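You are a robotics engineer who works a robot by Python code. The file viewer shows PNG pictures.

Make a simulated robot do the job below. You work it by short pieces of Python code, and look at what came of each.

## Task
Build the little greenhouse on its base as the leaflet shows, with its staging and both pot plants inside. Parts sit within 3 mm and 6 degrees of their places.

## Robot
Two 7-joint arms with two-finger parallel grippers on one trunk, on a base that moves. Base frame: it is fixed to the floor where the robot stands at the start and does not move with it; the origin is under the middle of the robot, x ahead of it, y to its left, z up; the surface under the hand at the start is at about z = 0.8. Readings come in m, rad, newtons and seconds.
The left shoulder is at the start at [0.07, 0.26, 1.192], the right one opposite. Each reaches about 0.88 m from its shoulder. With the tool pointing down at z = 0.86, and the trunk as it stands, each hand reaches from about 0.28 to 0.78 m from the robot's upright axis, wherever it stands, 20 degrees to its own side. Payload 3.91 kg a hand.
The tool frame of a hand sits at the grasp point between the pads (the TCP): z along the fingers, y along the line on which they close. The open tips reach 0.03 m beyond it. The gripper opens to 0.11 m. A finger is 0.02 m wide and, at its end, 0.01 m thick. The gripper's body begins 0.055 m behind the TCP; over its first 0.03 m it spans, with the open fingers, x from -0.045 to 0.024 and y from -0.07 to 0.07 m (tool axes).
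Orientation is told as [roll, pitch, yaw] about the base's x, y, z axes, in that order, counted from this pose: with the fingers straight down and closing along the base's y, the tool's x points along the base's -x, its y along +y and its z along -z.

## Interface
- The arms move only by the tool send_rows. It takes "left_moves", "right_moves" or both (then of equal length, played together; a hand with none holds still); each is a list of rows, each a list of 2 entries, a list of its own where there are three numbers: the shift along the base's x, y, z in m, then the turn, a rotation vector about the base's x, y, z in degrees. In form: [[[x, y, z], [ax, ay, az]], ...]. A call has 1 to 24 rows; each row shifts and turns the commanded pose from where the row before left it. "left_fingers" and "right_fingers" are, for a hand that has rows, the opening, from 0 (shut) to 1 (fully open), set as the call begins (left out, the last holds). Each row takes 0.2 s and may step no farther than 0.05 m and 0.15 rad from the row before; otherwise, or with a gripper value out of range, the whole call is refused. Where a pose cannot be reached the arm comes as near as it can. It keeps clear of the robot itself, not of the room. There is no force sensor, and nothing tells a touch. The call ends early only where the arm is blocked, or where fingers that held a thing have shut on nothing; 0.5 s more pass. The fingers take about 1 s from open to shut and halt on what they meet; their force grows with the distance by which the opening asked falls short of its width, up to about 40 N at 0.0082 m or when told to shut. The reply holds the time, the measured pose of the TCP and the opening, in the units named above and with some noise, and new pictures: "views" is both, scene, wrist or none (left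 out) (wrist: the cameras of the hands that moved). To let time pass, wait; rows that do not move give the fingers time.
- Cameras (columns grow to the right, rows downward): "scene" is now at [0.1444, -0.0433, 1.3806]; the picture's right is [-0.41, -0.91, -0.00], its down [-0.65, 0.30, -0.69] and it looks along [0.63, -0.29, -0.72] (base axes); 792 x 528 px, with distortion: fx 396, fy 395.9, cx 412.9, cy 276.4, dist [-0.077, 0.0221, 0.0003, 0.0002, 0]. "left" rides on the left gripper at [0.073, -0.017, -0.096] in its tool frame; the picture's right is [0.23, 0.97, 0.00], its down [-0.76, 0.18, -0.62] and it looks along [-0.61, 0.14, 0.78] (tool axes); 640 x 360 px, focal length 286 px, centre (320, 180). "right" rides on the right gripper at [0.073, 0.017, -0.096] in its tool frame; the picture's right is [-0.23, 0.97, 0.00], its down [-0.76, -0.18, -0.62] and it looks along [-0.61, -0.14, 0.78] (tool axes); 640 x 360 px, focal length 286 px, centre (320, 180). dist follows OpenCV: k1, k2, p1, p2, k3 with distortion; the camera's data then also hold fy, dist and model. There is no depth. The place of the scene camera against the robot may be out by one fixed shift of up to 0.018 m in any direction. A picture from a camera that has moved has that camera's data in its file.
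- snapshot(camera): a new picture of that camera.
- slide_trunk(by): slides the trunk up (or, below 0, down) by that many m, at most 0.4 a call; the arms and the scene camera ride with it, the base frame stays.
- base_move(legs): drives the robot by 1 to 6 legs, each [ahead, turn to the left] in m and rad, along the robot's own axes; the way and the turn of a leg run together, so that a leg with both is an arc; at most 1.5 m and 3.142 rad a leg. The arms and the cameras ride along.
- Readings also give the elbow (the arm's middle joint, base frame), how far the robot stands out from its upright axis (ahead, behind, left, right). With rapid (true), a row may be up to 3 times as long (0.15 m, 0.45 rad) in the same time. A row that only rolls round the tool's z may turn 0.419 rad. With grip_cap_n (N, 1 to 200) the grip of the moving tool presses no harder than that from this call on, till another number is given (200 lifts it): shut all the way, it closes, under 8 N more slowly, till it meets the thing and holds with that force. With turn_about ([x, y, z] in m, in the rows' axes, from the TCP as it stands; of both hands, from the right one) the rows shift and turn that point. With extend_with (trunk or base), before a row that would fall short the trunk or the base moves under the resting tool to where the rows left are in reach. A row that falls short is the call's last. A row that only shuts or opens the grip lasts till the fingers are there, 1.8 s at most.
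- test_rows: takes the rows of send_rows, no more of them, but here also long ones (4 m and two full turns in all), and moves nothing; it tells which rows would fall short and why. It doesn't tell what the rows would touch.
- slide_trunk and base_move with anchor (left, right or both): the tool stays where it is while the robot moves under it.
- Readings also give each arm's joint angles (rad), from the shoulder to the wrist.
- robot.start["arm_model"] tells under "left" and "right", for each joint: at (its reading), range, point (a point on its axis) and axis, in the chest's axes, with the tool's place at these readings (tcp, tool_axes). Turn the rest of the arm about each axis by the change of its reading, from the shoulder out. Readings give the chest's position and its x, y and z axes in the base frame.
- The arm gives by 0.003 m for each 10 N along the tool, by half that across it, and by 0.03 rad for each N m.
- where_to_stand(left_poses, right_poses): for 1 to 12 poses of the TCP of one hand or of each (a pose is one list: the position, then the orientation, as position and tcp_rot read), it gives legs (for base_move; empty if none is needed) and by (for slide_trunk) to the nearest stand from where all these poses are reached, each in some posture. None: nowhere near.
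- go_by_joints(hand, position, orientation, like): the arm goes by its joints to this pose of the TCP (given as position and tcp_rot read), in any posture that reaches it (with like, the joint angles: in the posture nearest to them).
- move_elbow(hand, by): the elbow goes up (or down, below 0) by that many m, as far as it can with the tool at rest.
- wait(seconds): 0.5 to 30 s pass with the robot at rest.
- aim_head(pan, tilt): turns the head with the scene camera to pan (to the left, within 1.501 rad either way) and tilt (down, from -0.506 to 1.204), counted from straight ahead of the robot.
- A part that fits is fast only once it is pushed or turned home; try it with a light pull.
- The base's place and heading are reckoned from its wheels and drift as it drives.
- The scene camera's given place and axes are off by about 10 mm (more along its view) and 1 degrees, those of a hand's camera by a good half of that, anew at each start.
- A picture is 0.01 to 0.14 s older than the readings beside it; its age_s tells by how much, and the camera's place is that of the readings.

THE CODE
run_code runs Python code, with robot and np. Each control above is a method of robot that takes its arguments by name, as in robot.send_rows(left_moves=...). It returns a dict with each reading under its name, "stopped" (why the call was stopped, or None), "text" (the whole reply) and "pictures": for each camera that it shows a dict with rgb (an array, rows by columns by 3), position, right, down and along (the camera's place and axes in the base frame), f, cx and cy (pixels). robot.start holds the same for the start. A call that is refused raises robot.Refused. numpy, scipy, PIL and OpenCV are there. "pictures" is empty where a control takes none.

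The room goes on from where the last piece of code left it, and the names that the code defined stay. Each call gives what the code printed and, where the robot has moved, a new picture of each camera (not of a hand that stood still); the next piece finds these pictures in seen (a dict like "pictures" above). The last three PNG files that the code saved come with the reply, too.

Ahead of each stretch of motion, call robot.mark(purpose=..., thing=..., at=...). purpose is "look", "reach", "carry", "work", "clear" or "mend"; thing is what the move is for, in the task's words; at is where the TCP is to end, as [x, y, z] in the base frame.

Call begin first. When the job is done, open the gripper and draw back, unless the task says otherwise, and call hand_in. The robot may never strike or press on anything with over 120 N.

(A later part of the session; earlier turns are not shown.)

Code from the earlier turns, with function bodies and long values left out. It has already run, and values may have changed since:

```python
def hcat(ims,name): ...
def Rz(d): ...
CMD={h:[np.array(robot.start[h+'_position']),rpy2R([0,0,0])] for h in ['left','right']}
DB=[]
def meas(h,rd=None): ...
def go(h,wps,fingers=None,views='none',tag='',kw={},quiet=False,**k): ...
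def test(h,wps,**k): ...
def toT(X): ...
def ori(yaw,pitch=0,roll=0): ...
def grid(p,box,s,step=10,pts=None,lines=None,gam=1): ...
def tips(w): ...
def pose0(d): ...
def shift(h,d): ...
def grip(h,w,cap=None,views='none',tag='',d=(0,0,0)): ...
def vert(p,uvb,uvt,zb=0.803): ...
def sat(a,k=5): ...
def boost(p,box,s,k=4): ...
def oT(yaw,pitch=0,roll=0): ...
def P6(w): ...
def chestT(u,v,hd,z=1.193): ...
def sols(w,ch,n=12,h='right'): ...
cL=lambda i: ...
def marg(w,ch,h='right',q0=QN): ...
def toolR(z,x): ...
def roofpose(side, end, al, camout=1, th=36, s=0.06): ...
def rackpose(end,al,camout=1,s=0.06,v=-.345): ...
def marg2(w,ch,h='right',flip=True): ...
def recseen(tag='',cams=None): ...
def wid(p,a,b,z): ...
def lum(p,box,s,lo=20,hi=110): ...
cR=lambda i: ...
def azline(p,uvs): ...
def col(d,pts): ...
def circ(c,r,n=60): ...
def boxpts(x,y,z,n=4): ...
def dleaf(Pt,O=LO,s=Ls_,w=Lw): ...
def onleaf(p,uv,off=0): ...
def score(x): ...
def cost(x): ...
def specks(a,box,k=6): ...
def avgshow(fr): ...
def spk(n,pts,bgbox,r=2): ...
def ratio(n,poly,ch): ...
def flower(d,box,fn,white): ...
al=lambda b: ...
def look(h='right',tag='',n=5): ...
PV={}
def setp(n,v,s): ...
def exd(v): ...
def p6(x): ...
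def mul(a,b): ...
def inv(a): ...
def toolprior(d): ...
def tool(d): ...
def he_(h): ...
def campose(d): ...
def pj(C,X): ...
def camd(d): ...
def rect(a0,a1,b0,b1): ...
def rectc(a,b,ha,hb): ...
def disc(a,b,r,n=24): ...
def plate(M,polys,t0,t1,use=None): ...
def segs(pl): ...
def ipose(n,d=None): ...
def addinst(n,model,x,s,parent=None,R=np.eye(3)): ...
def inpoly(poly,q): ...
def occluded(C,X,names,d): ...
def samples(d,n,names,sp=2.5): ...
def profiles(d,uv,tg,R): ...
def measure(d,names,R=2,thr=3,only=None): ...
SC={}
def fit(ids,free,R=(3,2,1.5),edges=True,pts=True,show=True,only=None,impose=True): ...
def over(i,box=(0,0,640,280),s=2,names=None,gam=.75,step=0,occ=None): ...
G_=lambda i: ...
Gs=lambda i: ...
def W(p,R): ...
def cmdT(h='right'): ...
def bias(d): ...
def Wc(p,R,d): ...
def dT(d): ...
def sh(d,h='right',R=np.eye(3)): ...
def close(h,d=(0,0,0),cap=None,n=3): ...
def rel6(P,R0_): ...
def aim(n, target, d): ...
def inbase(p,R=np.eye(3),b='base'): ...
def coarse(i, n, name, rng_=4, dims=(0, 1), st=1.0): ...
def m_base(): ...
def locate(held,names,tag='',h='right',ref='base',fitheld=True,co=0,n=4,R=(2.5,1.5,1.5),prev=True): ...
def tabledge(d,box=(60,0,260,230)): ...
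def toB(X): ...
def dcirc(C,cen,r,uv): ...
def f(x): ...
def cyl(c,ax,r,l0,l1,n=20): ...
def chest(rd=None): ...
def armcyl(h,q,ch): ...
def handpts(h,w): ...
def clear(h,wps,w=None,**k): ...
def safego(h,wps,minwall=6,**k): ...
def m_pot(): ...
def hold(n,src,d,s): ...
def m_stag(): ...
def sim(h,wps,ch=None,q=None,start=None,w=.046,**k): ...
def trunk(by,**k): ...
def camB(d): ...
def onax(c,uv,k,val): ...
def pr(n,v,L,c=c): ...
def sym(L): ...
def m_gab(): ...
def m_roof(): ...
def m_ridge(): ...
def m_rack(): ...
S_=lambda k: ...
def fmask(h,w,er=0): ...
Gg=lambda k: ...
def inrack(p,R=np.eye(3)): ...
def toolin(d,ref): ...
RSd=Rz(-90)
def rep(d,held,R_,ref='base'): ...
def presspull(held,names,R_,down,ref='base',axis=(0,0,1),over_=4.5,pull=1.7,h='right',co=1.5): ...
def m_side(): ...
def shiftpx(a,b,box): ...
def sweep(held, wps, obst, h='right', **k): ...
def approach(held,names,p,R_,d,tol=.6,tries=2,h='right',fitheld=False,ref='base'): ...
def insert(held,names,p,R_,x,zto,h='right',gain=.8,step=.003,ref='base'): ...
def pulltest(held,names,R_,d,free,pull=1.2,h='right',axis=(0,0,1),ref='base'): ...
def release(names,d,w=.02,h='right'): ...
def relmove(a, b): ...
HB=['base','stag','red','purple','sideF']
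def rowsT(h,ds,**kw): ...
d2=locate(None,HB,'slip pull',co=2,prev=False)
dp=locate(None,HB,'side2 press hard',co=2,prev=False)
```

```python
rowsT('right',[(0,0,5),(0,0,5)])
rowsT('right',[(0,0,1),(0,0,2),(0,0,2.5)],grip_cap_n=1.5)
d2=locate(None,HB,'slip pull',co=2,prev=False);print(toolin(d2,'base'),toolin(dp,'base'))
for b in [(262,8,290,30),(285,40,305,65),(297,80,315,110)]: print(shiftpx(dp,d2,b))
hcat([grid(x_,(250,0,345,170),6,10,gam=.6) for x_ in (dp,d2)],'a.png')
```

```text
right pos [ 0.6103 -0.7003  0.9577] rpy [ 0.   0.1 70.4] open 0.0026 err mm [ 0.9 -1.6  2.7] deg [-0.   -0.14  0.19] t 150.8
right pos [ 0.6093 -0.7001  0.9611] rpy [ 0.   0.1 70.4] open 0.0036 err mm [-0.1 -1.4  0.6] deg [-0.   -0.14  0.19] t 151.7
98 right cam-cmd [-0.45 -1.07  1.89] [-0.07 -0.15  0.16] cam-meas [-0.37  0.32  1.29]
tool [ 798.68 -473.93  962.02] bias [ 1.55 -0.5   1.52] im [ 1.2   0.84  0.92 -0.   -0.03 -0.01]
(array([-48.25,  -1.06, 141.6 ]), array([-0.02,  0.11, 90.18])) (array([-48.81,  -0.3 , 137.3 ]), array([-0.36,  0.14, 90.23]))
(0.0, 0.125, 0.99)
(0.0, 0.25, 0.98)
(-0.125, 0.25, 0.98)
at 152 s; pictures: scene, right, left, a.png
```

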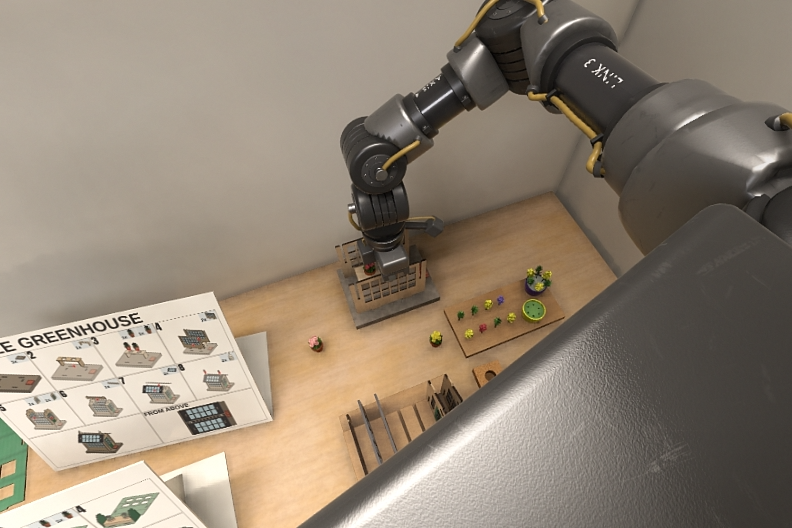

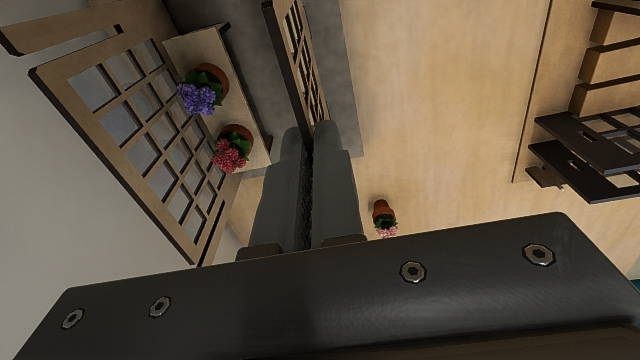

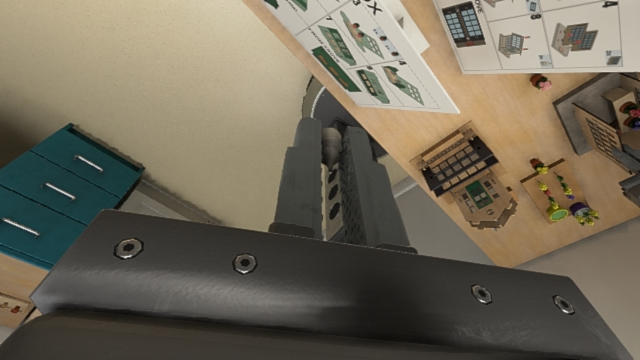

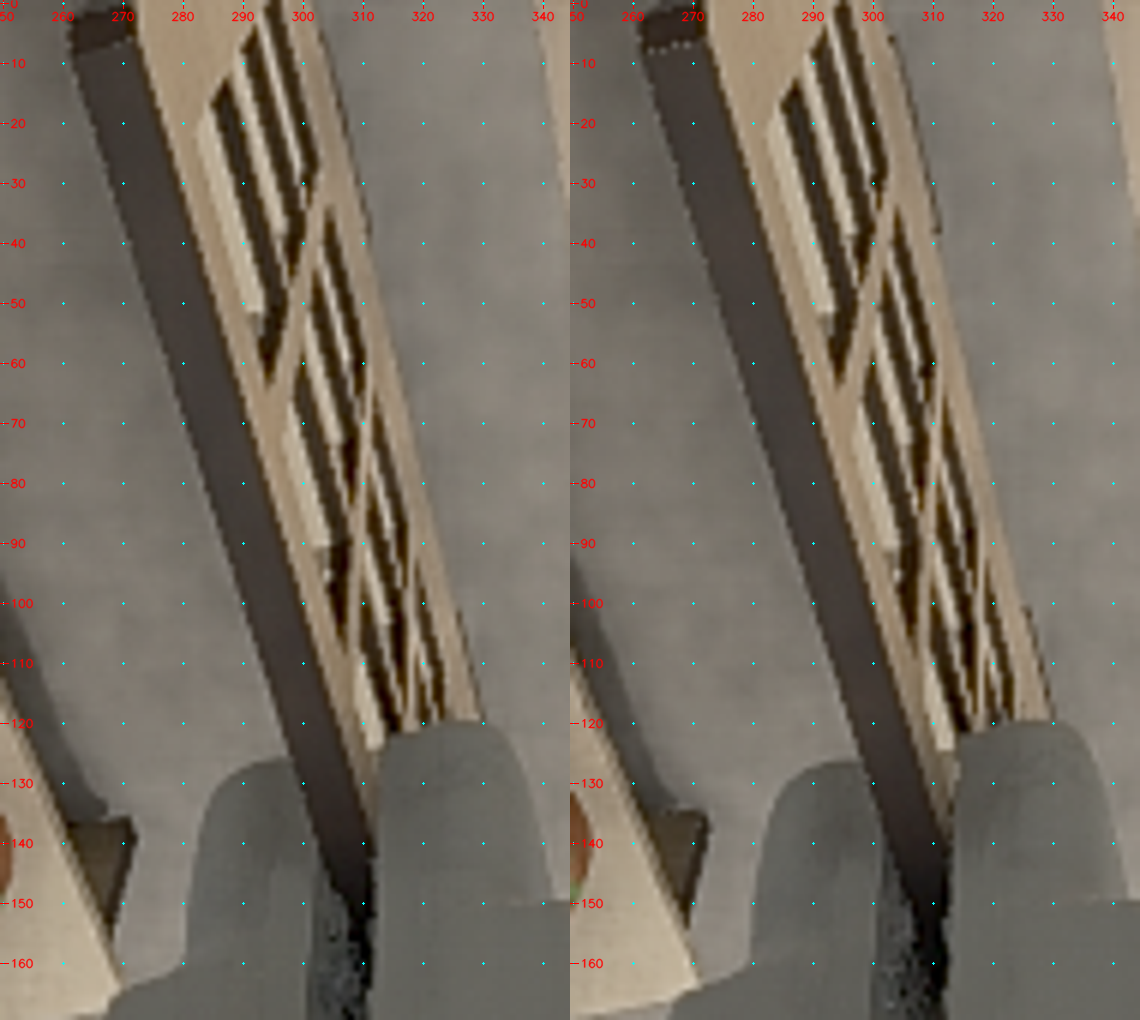

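```python
PV['sideH2'][2]=137.35;setp('sideH2',PV['sideH2'].copy(),[.6,.2,.15,.1,.15,.15])
SC[d2['id']]=HB+['sideH2'];SC[dp['id']]=HB+['sideH2'];fit([d2['id'],dp['id']],['sideH2'],R=(2.5,1.5));rep(d2,'sideH2',RSd);rep(dp,'sideH2',RSd)
RSn=Rz(180)@RSd
wp=[sh((0,0,30))]+[aim('sideH2',inbase(p,Rz(a)@RSd),d2) for p,a in [([-62,0,95],30),([-72,0,110],90),([-62,0,95],150),([-48,0,42],180),([-48,0,18],180)]]
sweep('sideH2',wp,['stag','red','purple','sideF','base','yellow'],blend=.02)
print(sim('right',wp,blend=.02,w=.004));clear('right',wp,blend=.02);test('right',wp,blend=.02);
```

```text
sideH2 [ -1.38  -0.1  137.39   0.09  -0.01   0.13] +- [0.35 0.08 0.15 0.04 0.13 0.08]
im98 [ 1.2   0.84  0.92 -0.   -0.03 -0.01] +- [0.12 0.1  0.06 0.04 0.05 0.04]
im97 [ 2.87  0.67  0.02 -0.05 -0.07  0.07] +- [0.12 0.1  0.05 0.04 0.05 0.04]
{(98, 'base'): (44, 0.09), (98, 'stag'): (50, 0.12), (98, 'red'): (30, 0.19), (98, 'purple'): (32, 0.35), (98, 'sideF'): (201, 0.17), (98, 'sideH2'): (44, 0.09), (97, 'base'): (47, 0.09), (97, 'stag'): (61, 0.12), (97, 'red'): (34, 0.19), (97, 'purple'): (32, 0.29), (97, 'sideF'): (193, 0.17), (97, 'sideH2'): (44, 0.16)}
-> sideH2 in base [-48.1    0.06   4.21  -0.11  -0.11   0.05]
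-> sideH2 in base [-47.85   0.76  -0.09  -0.13  -0.45   0.1 ]
stag min 46 at 7% [50 46 53 55 57 58 57 55 53 47 50]
red min 25 at 62% [55 65 67 58 44 29 25 29 43 53 55]
purple min 25 at 37% [55 53 44 30 26 29 43 57 67 66 55]
sideF min 39 at 51% [78 80 64 51 42 39 42 50 63 79 80]
base min 1 at 0% [ 1 51 77 87 91 93 91 87 78 57  5]
yellow min 68 at 73% [99 99 99 99 93 84 73 68 70 80 99]
(array([ 73.84, 263.25,   0.21,  -0.15]), array([ 1.59,  0.4 , -2.35,  1.81, -0.81, -0.15, -1.54]))
clear: wall 74 (end 94) leaflet 177 rightwall 263 table 128 ikerr 0.2 q [ 1.59  0.4  -2.35  1.81 -0.81 -0.15 -1.54]
24 every row is in reach
at 152 s; pictures: scene
```

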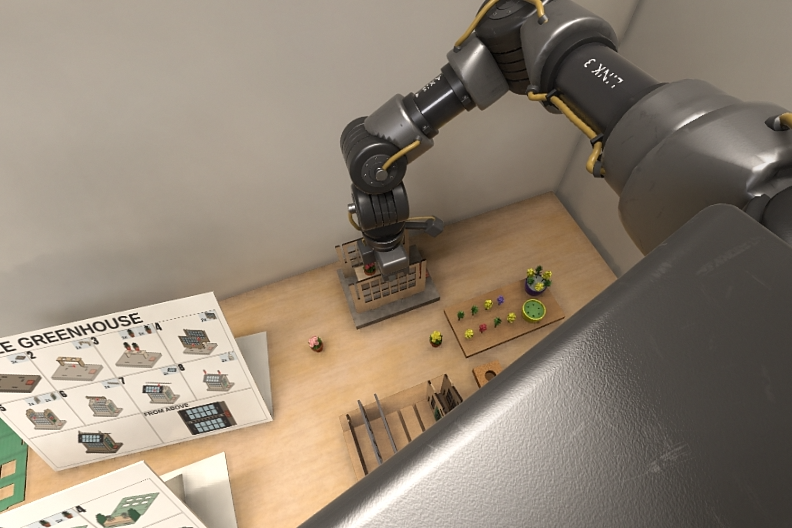

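```python
robot.mark(purpose='mend',thing='side wall',at=[float(x) for x in wp[-1][0]-[0,0,.018]])
go('right',wp,blend=.02,astep=.14,kw={'grip_cap_n':40})
d=locate('sideH2',HB,'side2 turned',co=4,prev=False);x=rep(d,'sideH2',RSn)
over(d['id'],(0,0,640,280),2).save('a.png')
```

```text
right pos [ 0.61   -0.6983  0.9736] rpy [  -0.2   -0.2 -109.8] open 0.0028 err mm [-0.3 -1.8 -0.7] deg [-0.14  0.16  0.1 ] t 157.8
99 right cam-cmd [ 0.77 -0.91 -0.48] [-0.08  0.2   0.07] cam-meas [1.09 0.93 0.2 ]
tool [ 799.58 -472.98  972.16] bias [ 2.26 -1.98 -2.12] im [ 2.   -0.14 -1.44 -0.07 -0.24  0.07]
held [ -1.34  -0.16 137.36   0.12  -0.03   0.13] in base [-47.5   -1.97  14.38   0.1    0.26  89.99]
-> sideH2 in base [-47.5   -1.97  14.38  -0.26   0.1   -0.01]
at 158 s; pictures: scene, right, a.png
```

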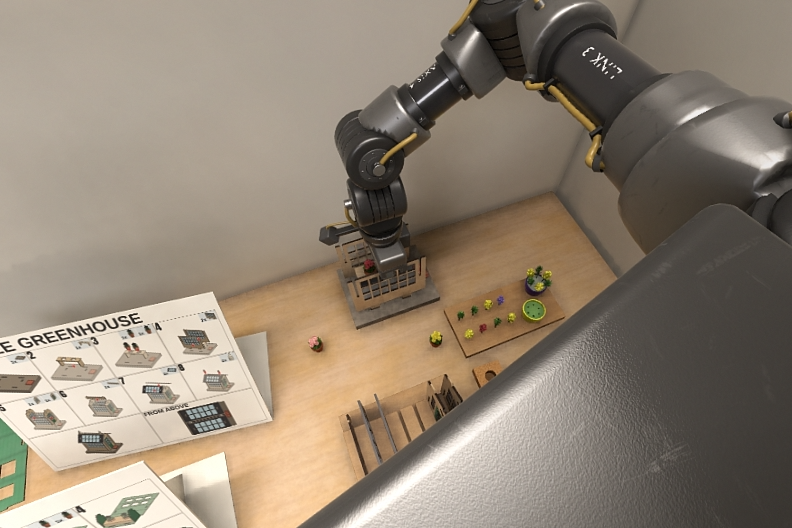

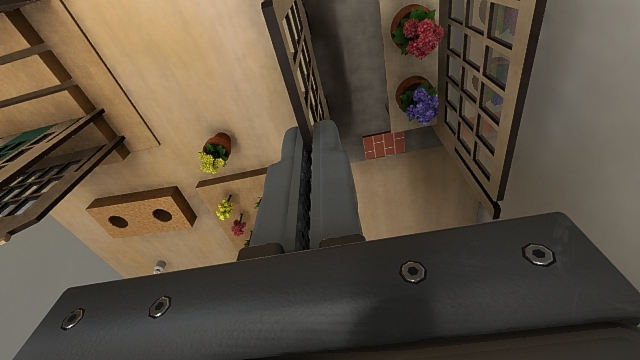

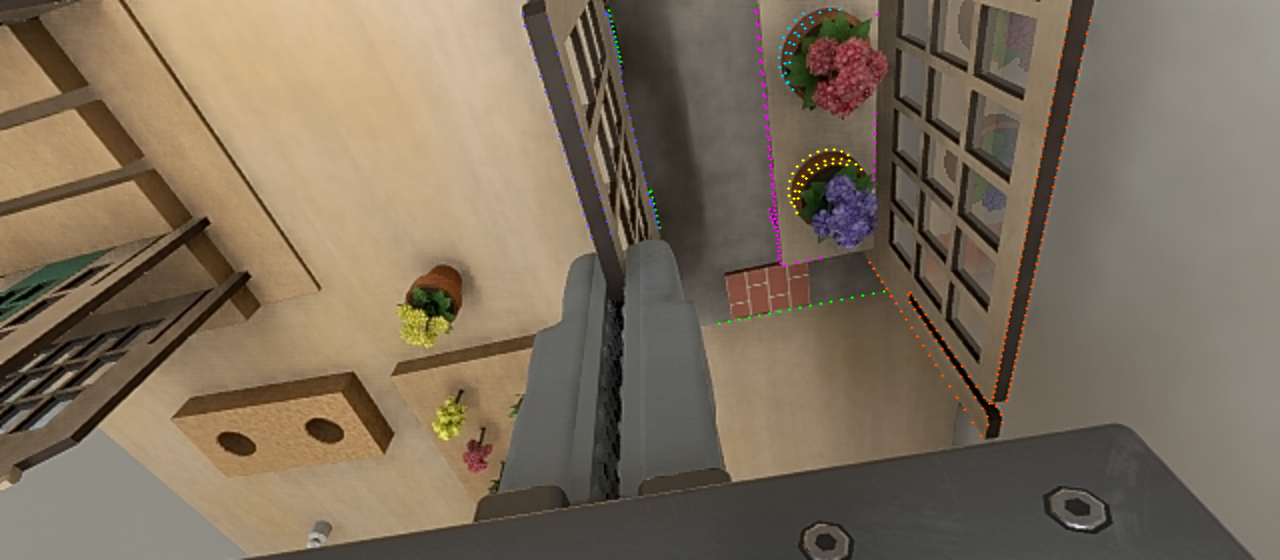

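```python
i=d['id'];x0=PV['im%d'%i].copy()
for dz in (0,1.5,3):
    PV['im%d'%i]=x0+[0,dz*.5,dz,0,0,0];fit([i],[],R=(3,2.5,1.5,1.5))
print(toolprior(d)[0],toT(CMD['right'][0])*1000,toT(meas('right')[0])*1000)
over(i,(340,0,560,230),5).save('a.png')
```

```text
im99 [ 1.25  1.18 -0.04 -0.08 -0.18  0.12] +- [0.15 0.23 0.14 0.07 0.07 0.05]
{(99, 'base'): (18, 0.24), (99, 'stag'): (14, 0.11), (99, 'red'): (21, 0.32), (99, 'purple'): (34, 0.33), (99, 'sideF'): (139, 0.17), (99, 'sideH2'): (46, 0.08)}
im99 [ 1.25  1.18 -0.04 -0.08 -0.18  0.12] +- [0.15 0.23 0.14 0.07 0.07 0.05]
{(99, 'base'): (18, 0.23), (99, 'stag'): (14, 0.11), (99, 'red'): (21, 0.32), (99, 'purple'): (34, 0.33), (99, 'sideF'): (139, 0.17), (99, 'sideH2'): (46, 0.08)}
im99 [ 1.26  1.17 -0.05 -0.08 -0.18  0.12] +- [0.15 0.23 0.14 0.07 0.07 0.05]
{(99, 'base'): (18, 0.22), (99, 'stag'): (14, 0.1), (99, 'red'): (21, 0.33), (99, 'purple'): (34, 0.33), (99, 'sideF'): (139, 0.17), (99, 'sideH2'): (46, 0.08)}
[ 797.5864 -472.8412  973.6   ] [ 797.3212 -470.9945  974.28  ] [ 797.5864 -472.8412  973.6   ]
at 158 s; pictures: a.png
```

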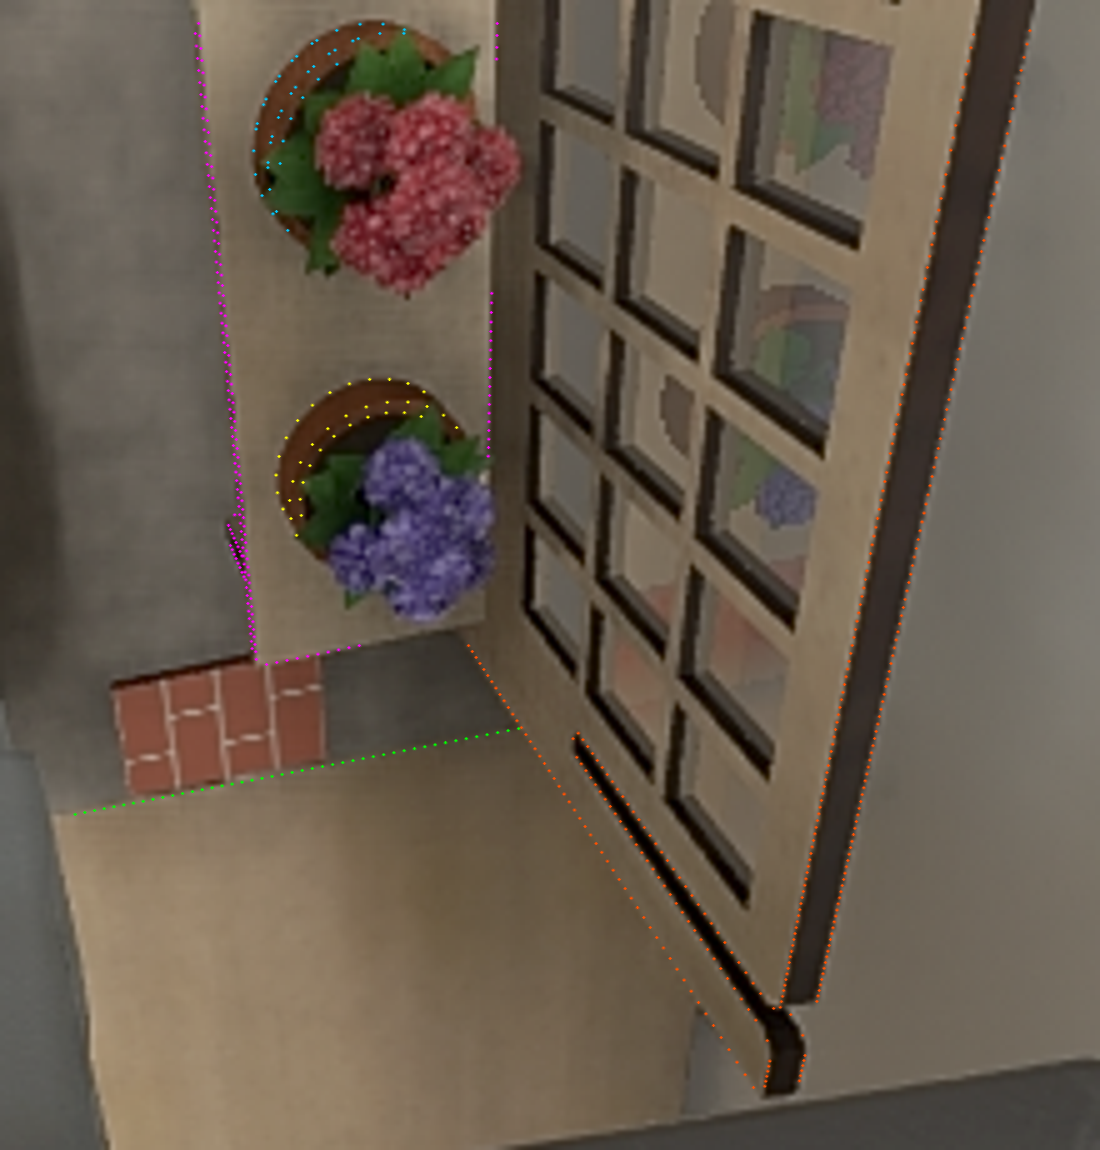

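```python
locate.__defaults__=('','right','base',True,0,4,(3,2.5,2,1.5,1.5),True)
def approach(held,names,p,R_,d,tol=.6,tries=2,h='right',fitheld=False,ref='base',co=0):
    for k in range(tries):
        go(h,[aim(held,inbase(p,R_,ref),d)],step=.004,quiet=True)
        d=locate(held,names,'mouth',h,ref,co=co,fitheld=fitheld);x=rep(d,held,R_,ref)
        if np.abs(x[:2]-p[:2]).max()<tol:break
    return d,x
def insert(held,names,p,R_,x,zto,h='right',gain=.8,step=.003,ref='base',co=0):
    e=np.r_[np.array(p[:2])-x[:2],0]*gain;e=ipose(ref)[1]@e;Rq=Rz(-x[5]*gain)
    go(h,[sh(e+[0,0,-.7],h,Rq),sh(e+[0,0,zto-x[2]],h,Rq)],step=step,blend=.0005,quiet=True)
    d=locate(held,names,'part',h,ref,co=co,fitheld=False);return d,rep(d,held,R_,ref)
x=rep(d,'sideH2',RSn);print(bias(d)[0])
robot.mark(purpose='work',thing='side wall',at=[float(x) for x in CMD['right'][0]-[0,0,.016]])
d,x=approach('sideH2',HB,np.array([-48,0,13.2]),RSn,d,tol=.8)
d,x=insert('sideH2',HB,[-48,0],RSn,x,7)
```

```text
-> sideH2 in base [-48.41  -0.73  15.78  -0.27   0.16   0.03]
[ 1.5249 -0.6816 -0.7267]
100 right cam-cmd [-0.86 -1.76 -0.46] [-0.01  0.07 -0.  ] cam-meas [-0.49 -1.65 -1.36]
tool [ 798.32 -472.23  971.61] bias [ 0.97 -1.32 -0.1 ] im [ 1.29 -1.1  -0.99 -0.15 -0.17  0.12]
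held [ -1.34  -0.16 137.36   0.12  -0.03   0.13] in base [-48.35  -0.26  13.83  -0.08  -0.16  89.99]
-> sideH2 in base [-48.35  -0.26  13.83   0.16  -0.08  -0.01]
101 right cam-cmd [ 0.1  -2.1   0.25] [0.04 0.14 0.18] cam-meas [ 0.61 -0.99  1.03]
tool [ 798.49 -472.37  965.03] bias [ 0.86 -1.65  0.15] im [ 0.99 -0.44  0.93 -0.16 -0.18  0.02]
held [ -1.34  -0.16 137.36   0.12  -0.03   0.13] in base [-48.25  -0.39   7.24  -0.05  -0.16  89.98]
-> sideH2 in base [-48.25  -0.39   7.24   0.16  -0.05  -0.02]
at 159 s; pictures: scene, right
```

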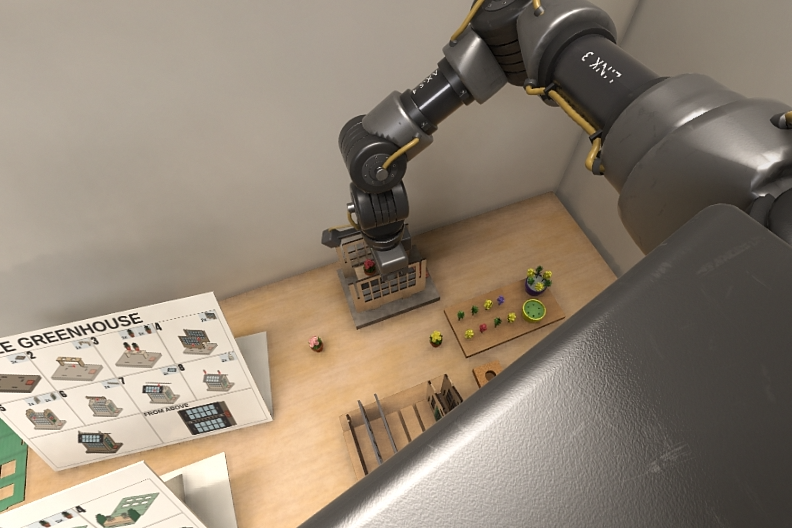

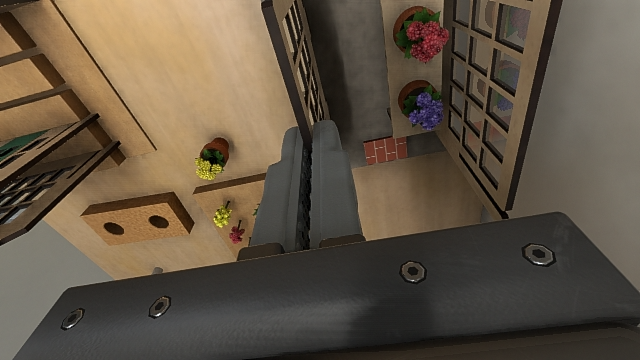

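```python
rowsT('right',[(0,0,-4),(0,0,-3.5),(0,0,-3.5),(0,0,-3),(0,0,0)])
dp=locate('sideH2',HB,'side2 press',fitheld=False,prev=False);rep(dp,'sideH2',RSn)
rowsT('right',[(0,0,(bias(dp)[0][2]-1.2)/2)]*2)
rowsT('right',[(0,0,1),(0,0,2),(0,0,2)],grip_cap_n=1.5)
d2=locate(None,HB,'slip pull',prev=False);print(toolin(d2,'base'),toolin(dp,'base'))
for b in [(262,8,290,30),(285,40,305,65),(297,80,315,110)]: print(shiftpx(dp,d2,b))
hcat([grid(x_,(250,0,345,170),6,10,gam=.6) for x_ in (dp,d2)],'a.png')
```

```text
right pos [ 0.61   -0.6976  0.9581] rpy [   0.4    0.3 -109.8] open 0.0028 err mm [-0.7 -1.3  7.2] deg [-0.05 -0.3   0.13] t 160.5
102 right cam-cmd [-2.1  -2.08  5.45] [-0.05 -0.28  0.08] cam-meas [-1.4  -0.78 -1.77]
tool [ 797.91 -472.34  957.2 ] bias [ 0.29 -1.62  6.32] im [ 0.55 -0.17 -0.9  -0.05 -0.1   0.08]
held [ -1.34  -0.16 137.36   0.12  -0.03   0.13] in base [-48.12  -0.17  -0.58  -0.34  -0.25  89.99]
-> sideH2 in base [-48.12  -0.17  -0.58   0.25  -0.34  -0.01]
right pos [ 0.6103 -0.6968  0.9584] rpy [   0.     0.3 -109.9] open 0.0028 err mm [-0.4 -0.5  2.4] deg [0.14 0.06 0.02] t 161.2
right pos [ 0.6109 -0.697   0.9632] rpy [   0.     0.3 -109.8] open 0.0035 err mm [ 0.2 -0.7  2.2] deg [0.09 0.07 0.07] t 162.2
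103 right cam-cmd [-0.97 -2.14  0.89] [-0.    0.15  0.13] cam-meas [-1.17 -1.44 -1.31]
tool [ 798.95 -471.81  961.94] bias [ 1.32 -1.09  0.94] im [ 0.91 -0.49 -1.26 -0.14 -0.23  0.03]
(array([-48.04,   1.06, 141.52]), array([  0.18,   0.13, -89.93])) (array([-49.06,   0.51, 136.79]), array([  0.46,   0.28, -89.88]))
(0.0, -0.25, 0.99)
(0.0, 0.0, 1.0)
(0.0, 0.0, 0.99)
at 162 s; pictures: scene, a.png
```

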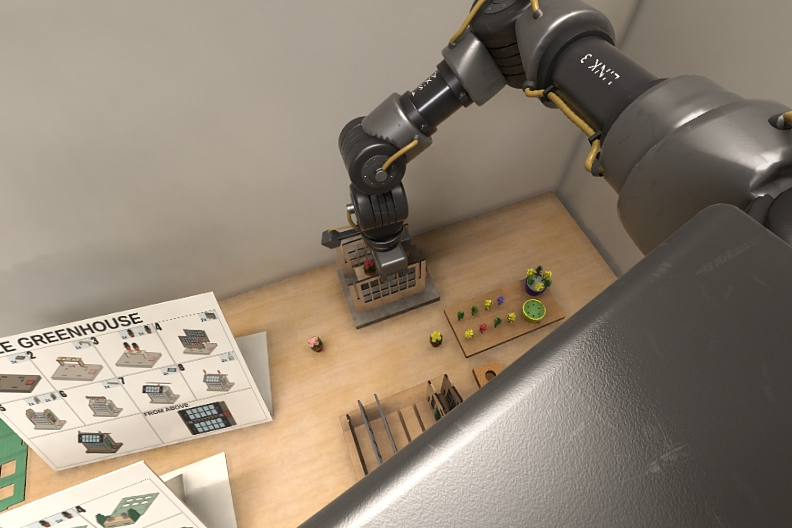

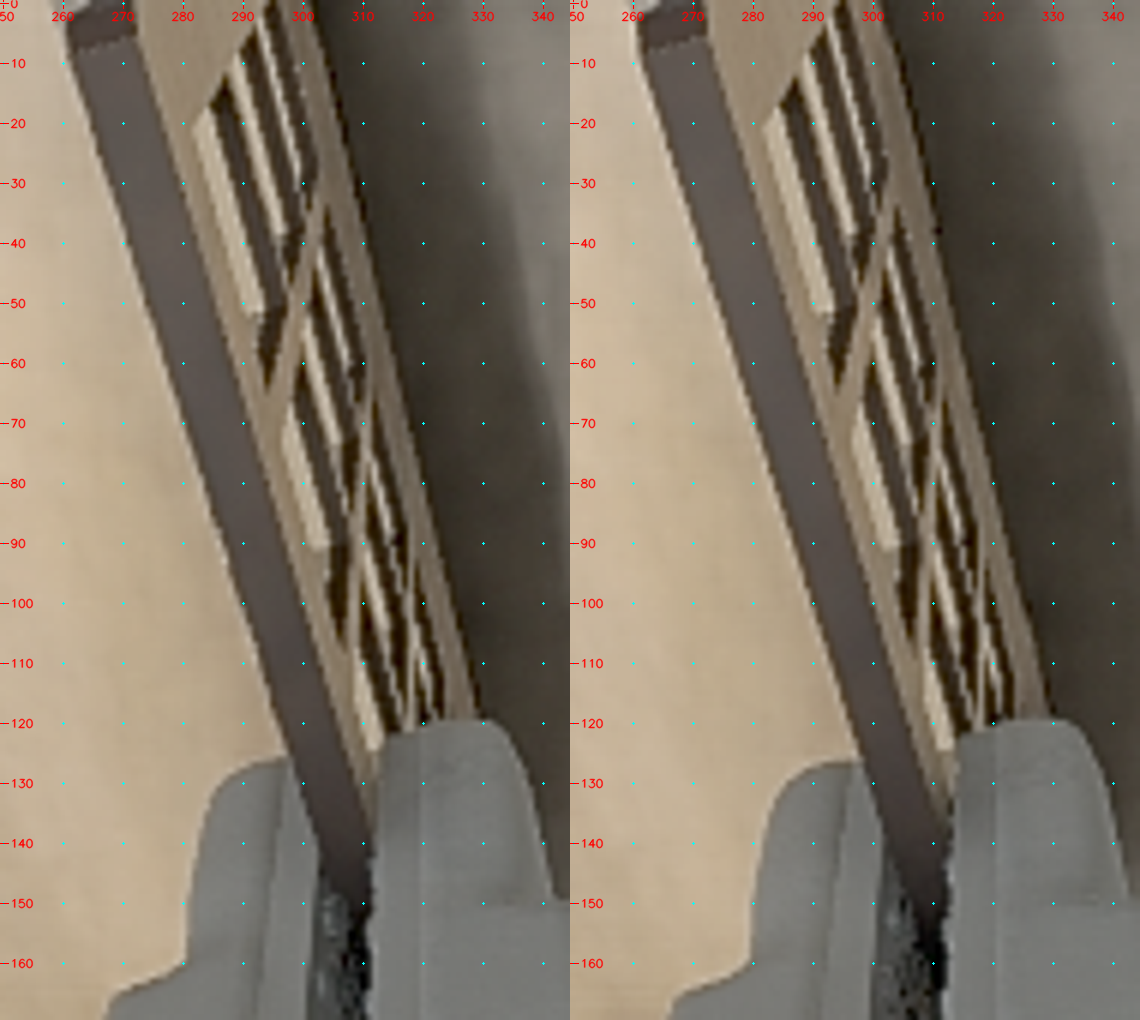

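```python
for k in (55,56,59,60,61,62,68,69,70,71,72,75,76,77,81,82,83,91,92,95):
    a=toolin(DB[k],'base')[0];sc=SC[k];SC[k]=[n for n in sc];fit([k],[],R=(3,2.5,2,1.5,1.5),show=False);print(k,DB[k]['tag'],a,toolin(DB[k],'base')[0],bias(DB[k])[0].round(2),'reading z',round(meas('right',DB[k]['rd'])[0][2]*1000-820.44,1))
for a,b in((68,69),(69,70),(60,61),(61,62),(81,83)):
    print(a,b,[shiftpx(DB[a],DB[b],bx) for bx in((20,60,70,110),(140,170,190,220),(520,110,600,190))])
```

```text
55 press [ 46.11  -0.63 137.3 ] [ 46.    -0.73 137.75] [ 1.05 -0.09  3.43] reading z 138.7
56 pull [ 47.02  -0.35 140.67] [ 46.92  -0.4  140.97] [1.98 0.22 0.45] reading z 141.5
59 side1 press1 [ 48.58  -0.68 137.32] [ 48.63  -0.64 137.12] [ 0.88 -0.2   3.7 ] reading z 136.6
60 side1 press2 [ 48.62  -0.67 137.2 ] [ 48.66  -0.64 137.02] [ 0.91 -0.2   7.1 ] reading z 136.6
61 side1 pull [ 48.94  -0.53 137.23] [ 48.94  -0.53 137.23] [ 1.19 -0.1  -0.89] reading z 136.7
62 side1 released [ 49.2   -0.36 139.23] [ 49.2   -0.37 139.24] [1.46 0.06 1.12] reading z 138.5
68 side2 press [-48.58  -0.85 137.99] [-48.63  -0.91 138.1 ] [1.03 0.01 6.76] reading z 138.4
69 pull [-48.79  -1.81 138.55] [-48.79  -1.81 138.55] [ 0.85 -0.89  0.11] reading z 139.6
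70 released [-49.33  -1.19 138.53] [-49.08  -1.28 138.48] [ 0.57 -0.36  0.04] reading z 139.1
71 regrip [-48.95  -1.31 138.61] [-48.95  -1.31 138.61] [ 0.71 -0.39  0.16] reading z 139.1
72 pull [-48.68  -1.15 140.34] [-48.68  -1.15 140.34] [ 0.97 -0.23  0.5 ] reading z 139.9
75 side2 press [-48.13  -1.05 138.56] [-48.12  -1.05 138.56] [ 1.08 -0.24 10.07] reading z 138.7
76 ease [-47.89  -0.87 139.35] [-47.89  -0.87 139.35] [ 1.32 -0.07  1.86] reading z 139.4
77 pull [-47.89  -0.99 139.54] [-47.89  -0.99 139.53] [ 1.31 -0.18  0.84] reading z 139.5
81 side2 press [-48.33  -1.06 138.61] [-48.33  -1.05 138.61] [ 1.41 -0.11  8.91] reading z 138.4
82 ease [-48.06  -1.07 138.63] [-48.06  -1.08 138.63] [ 1.69 -0.14  2.75] reading z 138.4
83 pull [-48.86  -0.93 138.67] [-48.86  -0.93 138.67] [0.89 0.02 0.2 ] reading z 138.4
91 side2 press [-47.99  -1.06 139.51] [-47.99  -1.06 139.52] [ 0.87 -0.07  8.12] reading z 140.8
92 pull [-47.57  -1.24 141.4 ] [-47.59  -1.2  141.42] [ 1.26 -0.22  1.81] reading z 140.9
95 side2 press [-48.44  -1.09 139.5 ] [-48.44  -1.09 139.5 ] [0.96 0.17 5.43] reading z 140.0
68 69 [(1.75, 1.875, 0.99), (0.625, 0.375, 0.98), (-1.0, -0.25, 0.99)]
69 70 [(-1.5, -0.875, 0.99), (-1.375, 0.25, 0.98), (-0.75, 1.0, 0.99)]
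60 61 [(4.0, -5.125, 0.78), (0.75, 2.875, 1.0), (-0.625, -0.375, 0.96)]
61 62 [(1.0, -0.875, 0.75), (0.875, 0.5, 1.0), (-0.875, -1.0, 0.96)]
81 83 [(-1.0, 0.0, 1.0), (-0.75, 0.0, 0.99), (-0.25, 0.0, 1.0)]
at 162 s; pictures: none, as the robot has not moved
```

```python
robot.mark(purpose='work',thing='side wall',at=[float(x) for x in CMD['right'][0]-[0,0,.005]])
dref=DB[101]
p_,R_=aim('sideH2',inbase([-48.1,-.2,13.0],RSn),dref)
go('right',[(p_+[0,0,.012],R_),(p_,R_)],step=.008,blend=.0005,quiet=True,kw={'grip_cap_n':40})
d=locate('sideH2',HB,'mouth',fitheld=False);x=rep(d,'sideH2',RSn)
if np.abs(x[:2]-[-48.1,-.2]).max()>.9: d,x=approach('sideH2',HB,np.array([-48.1,-.2,12.6]),RSn,d,tol=.8,tries=1)
d,x=insert('sideH2',HB,[-48.1,-.2],RSn,x,6)
```

```text
104 right cam-cmd [-1.13 -2.51 -0.09] [0.18 0.06 0.1 ] cam-meas [ 0.11 -1.15 -3.16]
tool [ 798.26 -471.97  971.95] bias [ 0.36 -1.82  1.32] im [ 1.11 -0.14 -1.75 -0.1  -0.17  0.1 ]
held [ -1.34  -0.16 137.36   0.12  -0.03   0.13] in base [-48.6   -0.    14.17   0.    -0.16  90.  ]
-> sideH2 in base [-48.6   -0.    14.17   0.16   0.    -0.  ]
105 right cam-cmd [-1.4  -1.01 -0.74] [ 0.28  0.19 -0.11] cam-meas [-0.34 -0.53 -3.38]
tool [ 799.32 -471.81  963.19] bias [ 1.02 -1.49  0.72] im [ 1.89 -0.71 -1.91 -0.13 -0.23  0.16]
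held [ -1.34  -0.16 137.36   0.12  -0.03   0.13] in base [-47.88   0.05   5.41   0.14  -0.1   89.9 ]
-> sideH2 in base [-47.88   0.05   5.41   0.1    0.14  -0.1 ]
at 165 s; pictures: scene
```

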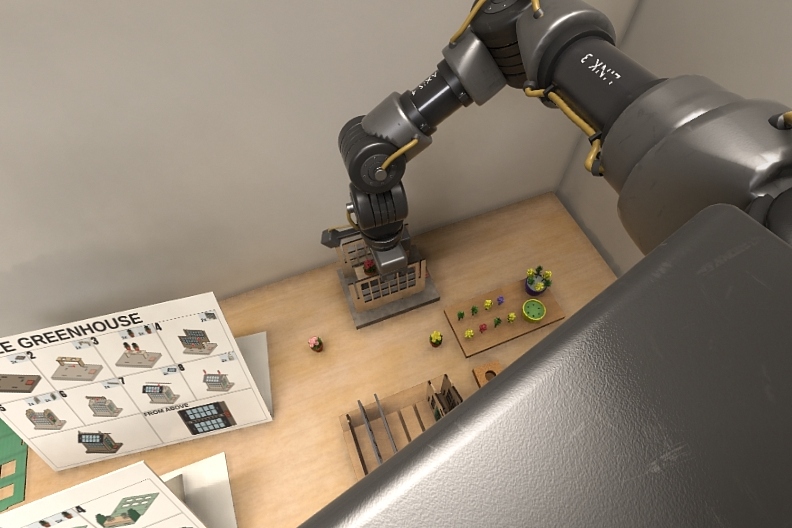

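```python
rowsT('right',[(0,0,-3),(0,0,-3),(0,0,-3),(0,0,-3),(0,0,0)])
dp=locate('sideH2',HB,'side2 press',fitheld=False,prev=False);rep(dp,'sideH2',RSn);print(toolin(dp,'base'))
eu=(-47.9-toolin(dp,'base')[0][0])*.3
robot.mark(purpose='clear',thing='side wall',at=[float(x) for x in CMD['right'][0]+[0,0,.005]])
rowsT('right',[(eu/2,0,(bias(dp)[0][2]-2.2)/2)]*2,grip_cap_n=4)
grip('right',.016)
setp('sideN',np.array([-48.,0,0,0,0,0]),[.15,.2,.1,.05,1.5,.15])
d=locate(None,HB,'released',prev=False);i=d['id'];SC[i]=HB+['sideN'];coarse(i,'sideN','sideN',2.2,(4,),.1);fit([i],['sideN'],R=(2,1.5));print(toolin(d,'base'))
over(i,(0,0,640,280),2).save('a.png')
```

```text
right pos [ 0.6099 -0.6969  0.9575] rpy [   0.2    0.3 -109.9] open 0.0028 err mm [-1.6 -0.8  7. ] deg [ 0.22 -0.21 -0.01] t 165.9
106 right cam-cmd [-1.87 -2.67  5.75] [ 0.21 -0.07  0.07] cam-meas [-0.3  -1.89 -1.28]
tool [ 798.98 -471.82  956.93] bias [ 0.67 -1.5   6.46] im [ 1.92 -0.28 -0.57 -0.16 -0.19  0.03]
held [ -1.34  -0.16 137.36   0.12  -0.03   0.13] in base [-47.52   0.21  -0.85  -0.16  -0.17  89.9 ]
-> sideH2 in base [-47.52   0.21  -0.85   0.17  -0.16  -0.1 ]
(array([-48.02,   1.06, 136.51]), array([  0.28,   0.2 , -89.97]))
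right pos [ 0.6132 -0.698   0.9569] rpy [   0.1   -0.1 -109.8] open 0.0039 err mm [ 1.7 -1.9  2.2] deg [-0.19  0.    0.11] t 166.6
right pos [ 0.6132 -0.6978  0.9566] rpy [   0.1   -0.1 -109.8] open 0.0157 err mm [ 1.7 -1.7  1.9] deg [-0.19  0.    0.11] t 167.2
107 right cam-cmd [ 1.91 -2.28  0.33] [-0.24  0.01  0.19] cam-meas [ 0.21 -0.62 -1.54]
tool [ 800.52 -471.59  955.61] bias [ 2.19 -1.27  0.88] im [ 0.05 -0.22 -0.99 -0.15 -0.19  0.02]
sideN [-47.96   0.07  -0.02  -0.01  -0.11  -0.02] +- [0.1  0.16 0.1  0.05 0.08 0.07]
im107 [-0.   -0.37 -0.8  -0.08 -0.13  0.08] +- [0.14 0.16 0.11 0.06 0.07 0.05]
{(107, 'base'): (15, 0.25), (107, 'stag'): (16, 0.21), (107, 'red'): (27, 0.39), (107, 'purple'): (33, 0.3), (107, 'sideF'): (138, 0.14), (107, 'sideN'): (81, 0.11)}
(array([-46.53,   1.19, 135.38]), array([  0.23,  -0.18, -89.81]))
at 167 s; pictures: scene, right, a.png
```

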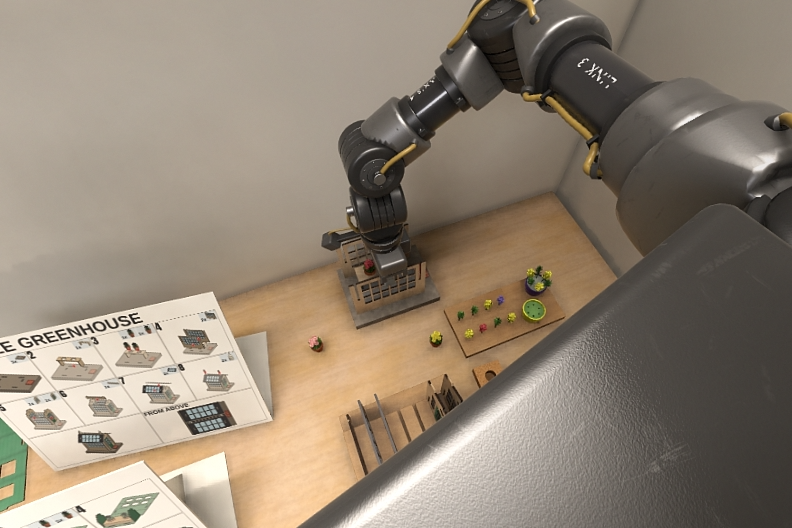

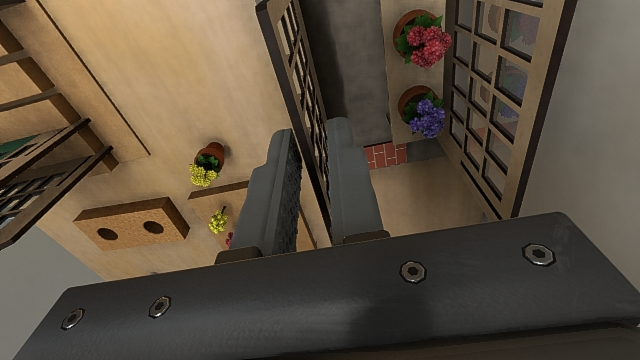

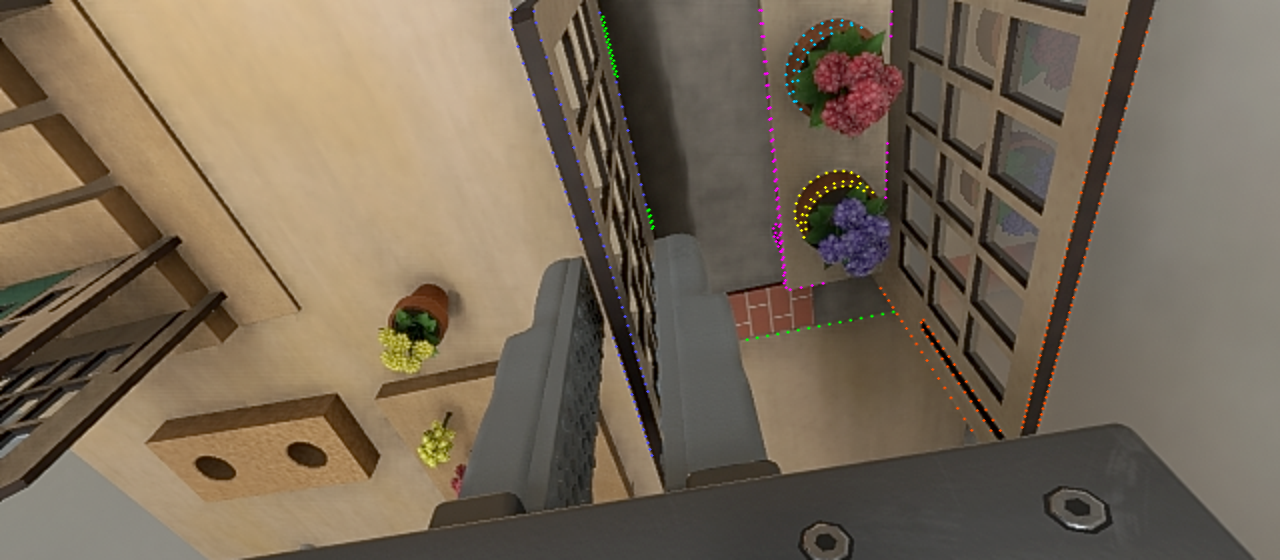

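```python
HB=['base','stag','red','purple','sideF','sideN']
I=ipose('gab1');c=I[1]@np.array([0,0,60.])+I[0];ims=[]
for x in DB:
    if x['cam']=='right' and x['id']>=26:
        C=campose(x);uv=pj(C,c[None])[0];z=(C[1].T@(c-C[0]))[2]
        if z>0 and 0<uv[0]<640 and 0<uv[1]<260: print(x['id'],x['tag'],uv.round(),(C[0]-c).round())
l=look('left','gab view',8)
grid(l,(400,100,540,240),7,0,gam=.7).save('b.png')
```

```text
48 rack1 [384. 150.] [197. 131. 285.]
49 side1 pre [403.  60.] [ 71.  42. 207.]
50 side1 at [409.  74.] [ 73.  40. 184.]
51 side1 grip [409.  74.] [ 72.  40. 184.]
63 side2 pre [365.  68.] [ 70.  15. 210.]
64 side2 grip [362.  85.] [ 71.   9. 185.]
108 left cam-cmd [-1.32 -0.23  2.49] [-0.02  0.06 -0.13] cam-meas [-0.92  1.07  0.89]
at 167 s; pictures: b.png
```

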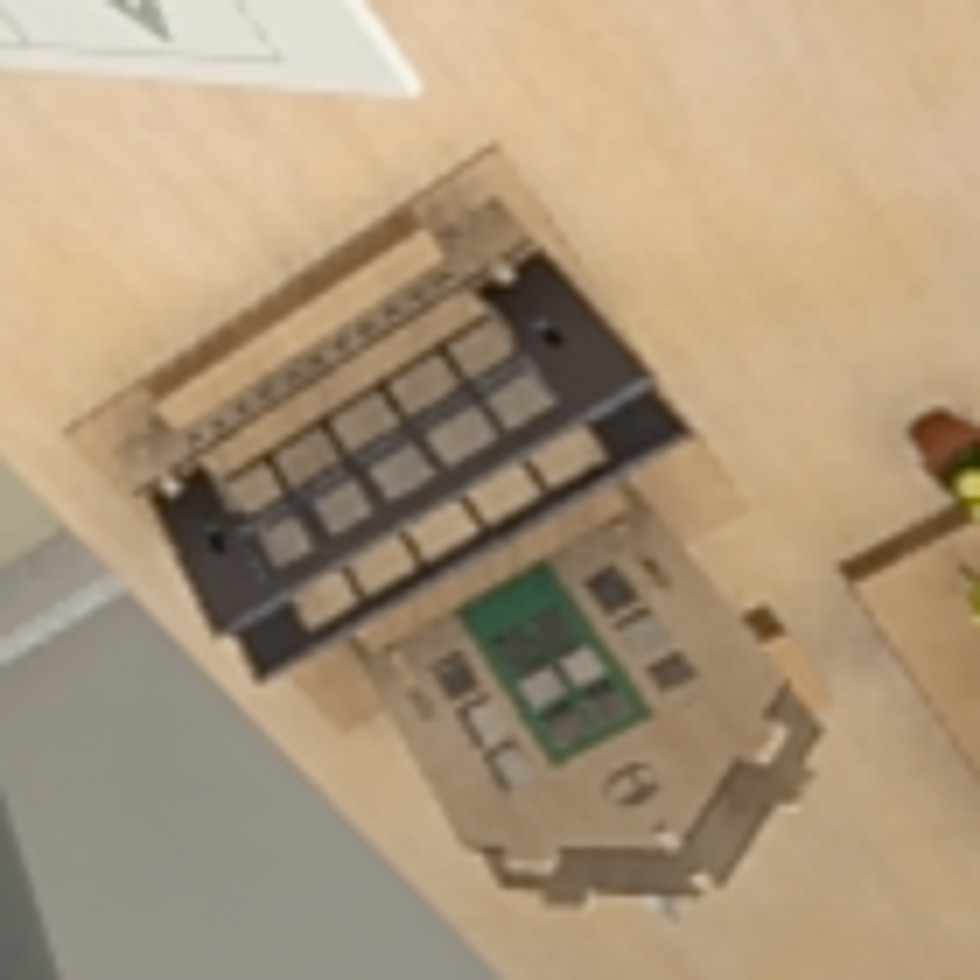

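```python
def gabgrip(src,yaw,pitch,zt=139,back=0):
    I=ipose(src);R=I[1]@ori(yaw,pitch);tip=I[1]@np.array([0,0,zt+back])+I[0];return (tip-29.5*R[:,2],R)
def via(G,src,target): return mul(target,mul(inv(ipose(src)),G))
for pit in (-8,-15,-22):
  for nm,vv in (('gab1',-65.6),('gab2',65.6)):
    G=gabgrip(nm,360,pit);G1=gabgrip(nm,360,pit,back=38);G2=gabgrip(nm,345,pit,back=65)
    w1=[sh((0,0,45)),W(G2[0]+[40,0,0],G2[1]),W(*G1),W(*G)]
    o,q=sim('right',w1,w=.016);print(pit,nm,'pick',o,q)
    I=ipose(nm)
    tg=[(I[0]+[0,0,30],I[1]),(I[0]+[60,0,125],Rz(-8)@I[1]),(np.array([700,-474+vv*.5,985.]),Rz(-90)@I[1]),inbase([-15,vv,152],Rz(-172)),inbase([0,vv,133],Rz(180))]
    w2=[W(*via(G,nm,t)) for t in tg];o,q=sim('right',w2,q=q,start=w1[-1],w=.004);print('   carry',o,q)
    w3=[W(*via(G,nm,inbase([0,vv,-5],Rz(180))))];o,q=sim('right',w3,q=q,start=w2[-1],w=.004);print('   down',o,q)
  test('right',w1)
```

```text
-8 gab1 pick [ 88.68 267.74   0.01  -0.19] [ 1.44  0.   -2.52  2.39 -0.77 -0.65 -2.36]
   carry [ 27.61 217.57   0.01 -13.88] [ 2.06  0.53 -2.55  2.06 -0.76 -0.07  0.03]
   down [ 27.61 237.6    0.01  -0.02] [ 1.7   0.49 -2.56  1.84 -0.64 -0.24 -0.08]
-8 gab2 pick [ 88.68 259.21   0.01 -10.12] [ 1.41  0.09 -2.55  2.44 -0.77 -0.72 -2.43]
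   carry [ 27.61 327.19   0.01 -23.12] [ 2.04  0.14 -2.54  1.9  -0.65  0.07  0.3 ]
   down [ 27.61 381.7    0.01  -0.12] [ 1.7   0.12 -2.56  1.68 -0.62 -0.11  0.19]
16 right hand would fall short: row 12, 13 (row 12: joint 3, 4 at its end (1 is at the shoulder); short by 0.006 m and 0.035 rad; another posture of the arm reaches the last pose; with extend_with the robot looks for a place from which the rows are in reach)
-15 gab1 pick [ 88.68 258.13   0.06  -0.01] [ 1.3   0.27 -2.23  2.34 -1.   -0.48 -2.55]
   carry [ 46.47 177.23   0.01  -0.65] [ 2.05  0.52 -2.56  2.15 -0.78 -0.26  0.1 ]
   down [ 46.47 239.6    0.01  -0.02] [ 1.68  0.49 -2.56  1.92 -0.64 -0.44 -0.04]
-15 gab2 pick [ 88.68 243.08   0.02  -0.01] [ 1.28  0.37 -2.25  2.38 -1.01 -0.52 -2.61]
   carry [ 46.47 271.56   0.01  -7.59] [ 2.05  0.11 -2.55  1.98 -0.67 -0.11  0.38]
   down [ 46.47 394.64   0.01  -0.16] [ 1.69  0.1  -2.56  1.76 -0.66 -0.29  0.27]
16 every row is in reach
-22 gab1 pick [ 88.68 243.4    0.13  -0.01] [ 1.31  0.34 -2.22  2.27 -0.92 -0.31 -2.7 ]
   carry [ 66.31 106.59   0.02  -0.15] [ 1.88  0.65 -2.26  2.22 -1.08 -0.47  0.16]
   down [ 66.31 207.63   0.26  -0.02] [ 1.53  0.62 -2.31  1.97 -0.83 -0.68 -0.08]
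-22 gab2 pick [ 88.68 222.95   0.09  -0.01] [ 1.3   0.44 -2.24  2.31 -0.93 -0.34 -2.77]
   carry [ 66.31 174.4    0.04  -0.14] [ 1.85  0.26 -2.2   2.04 -1.11 -0.34  0.4 ]
   down [ 66.31 352.44   0.26  -0.02] [ 1.55  0.22 -2.3   1.79 -0.94 -0.54  0.23]
16 every row is in reach
at 167 s; pictures: scene
```

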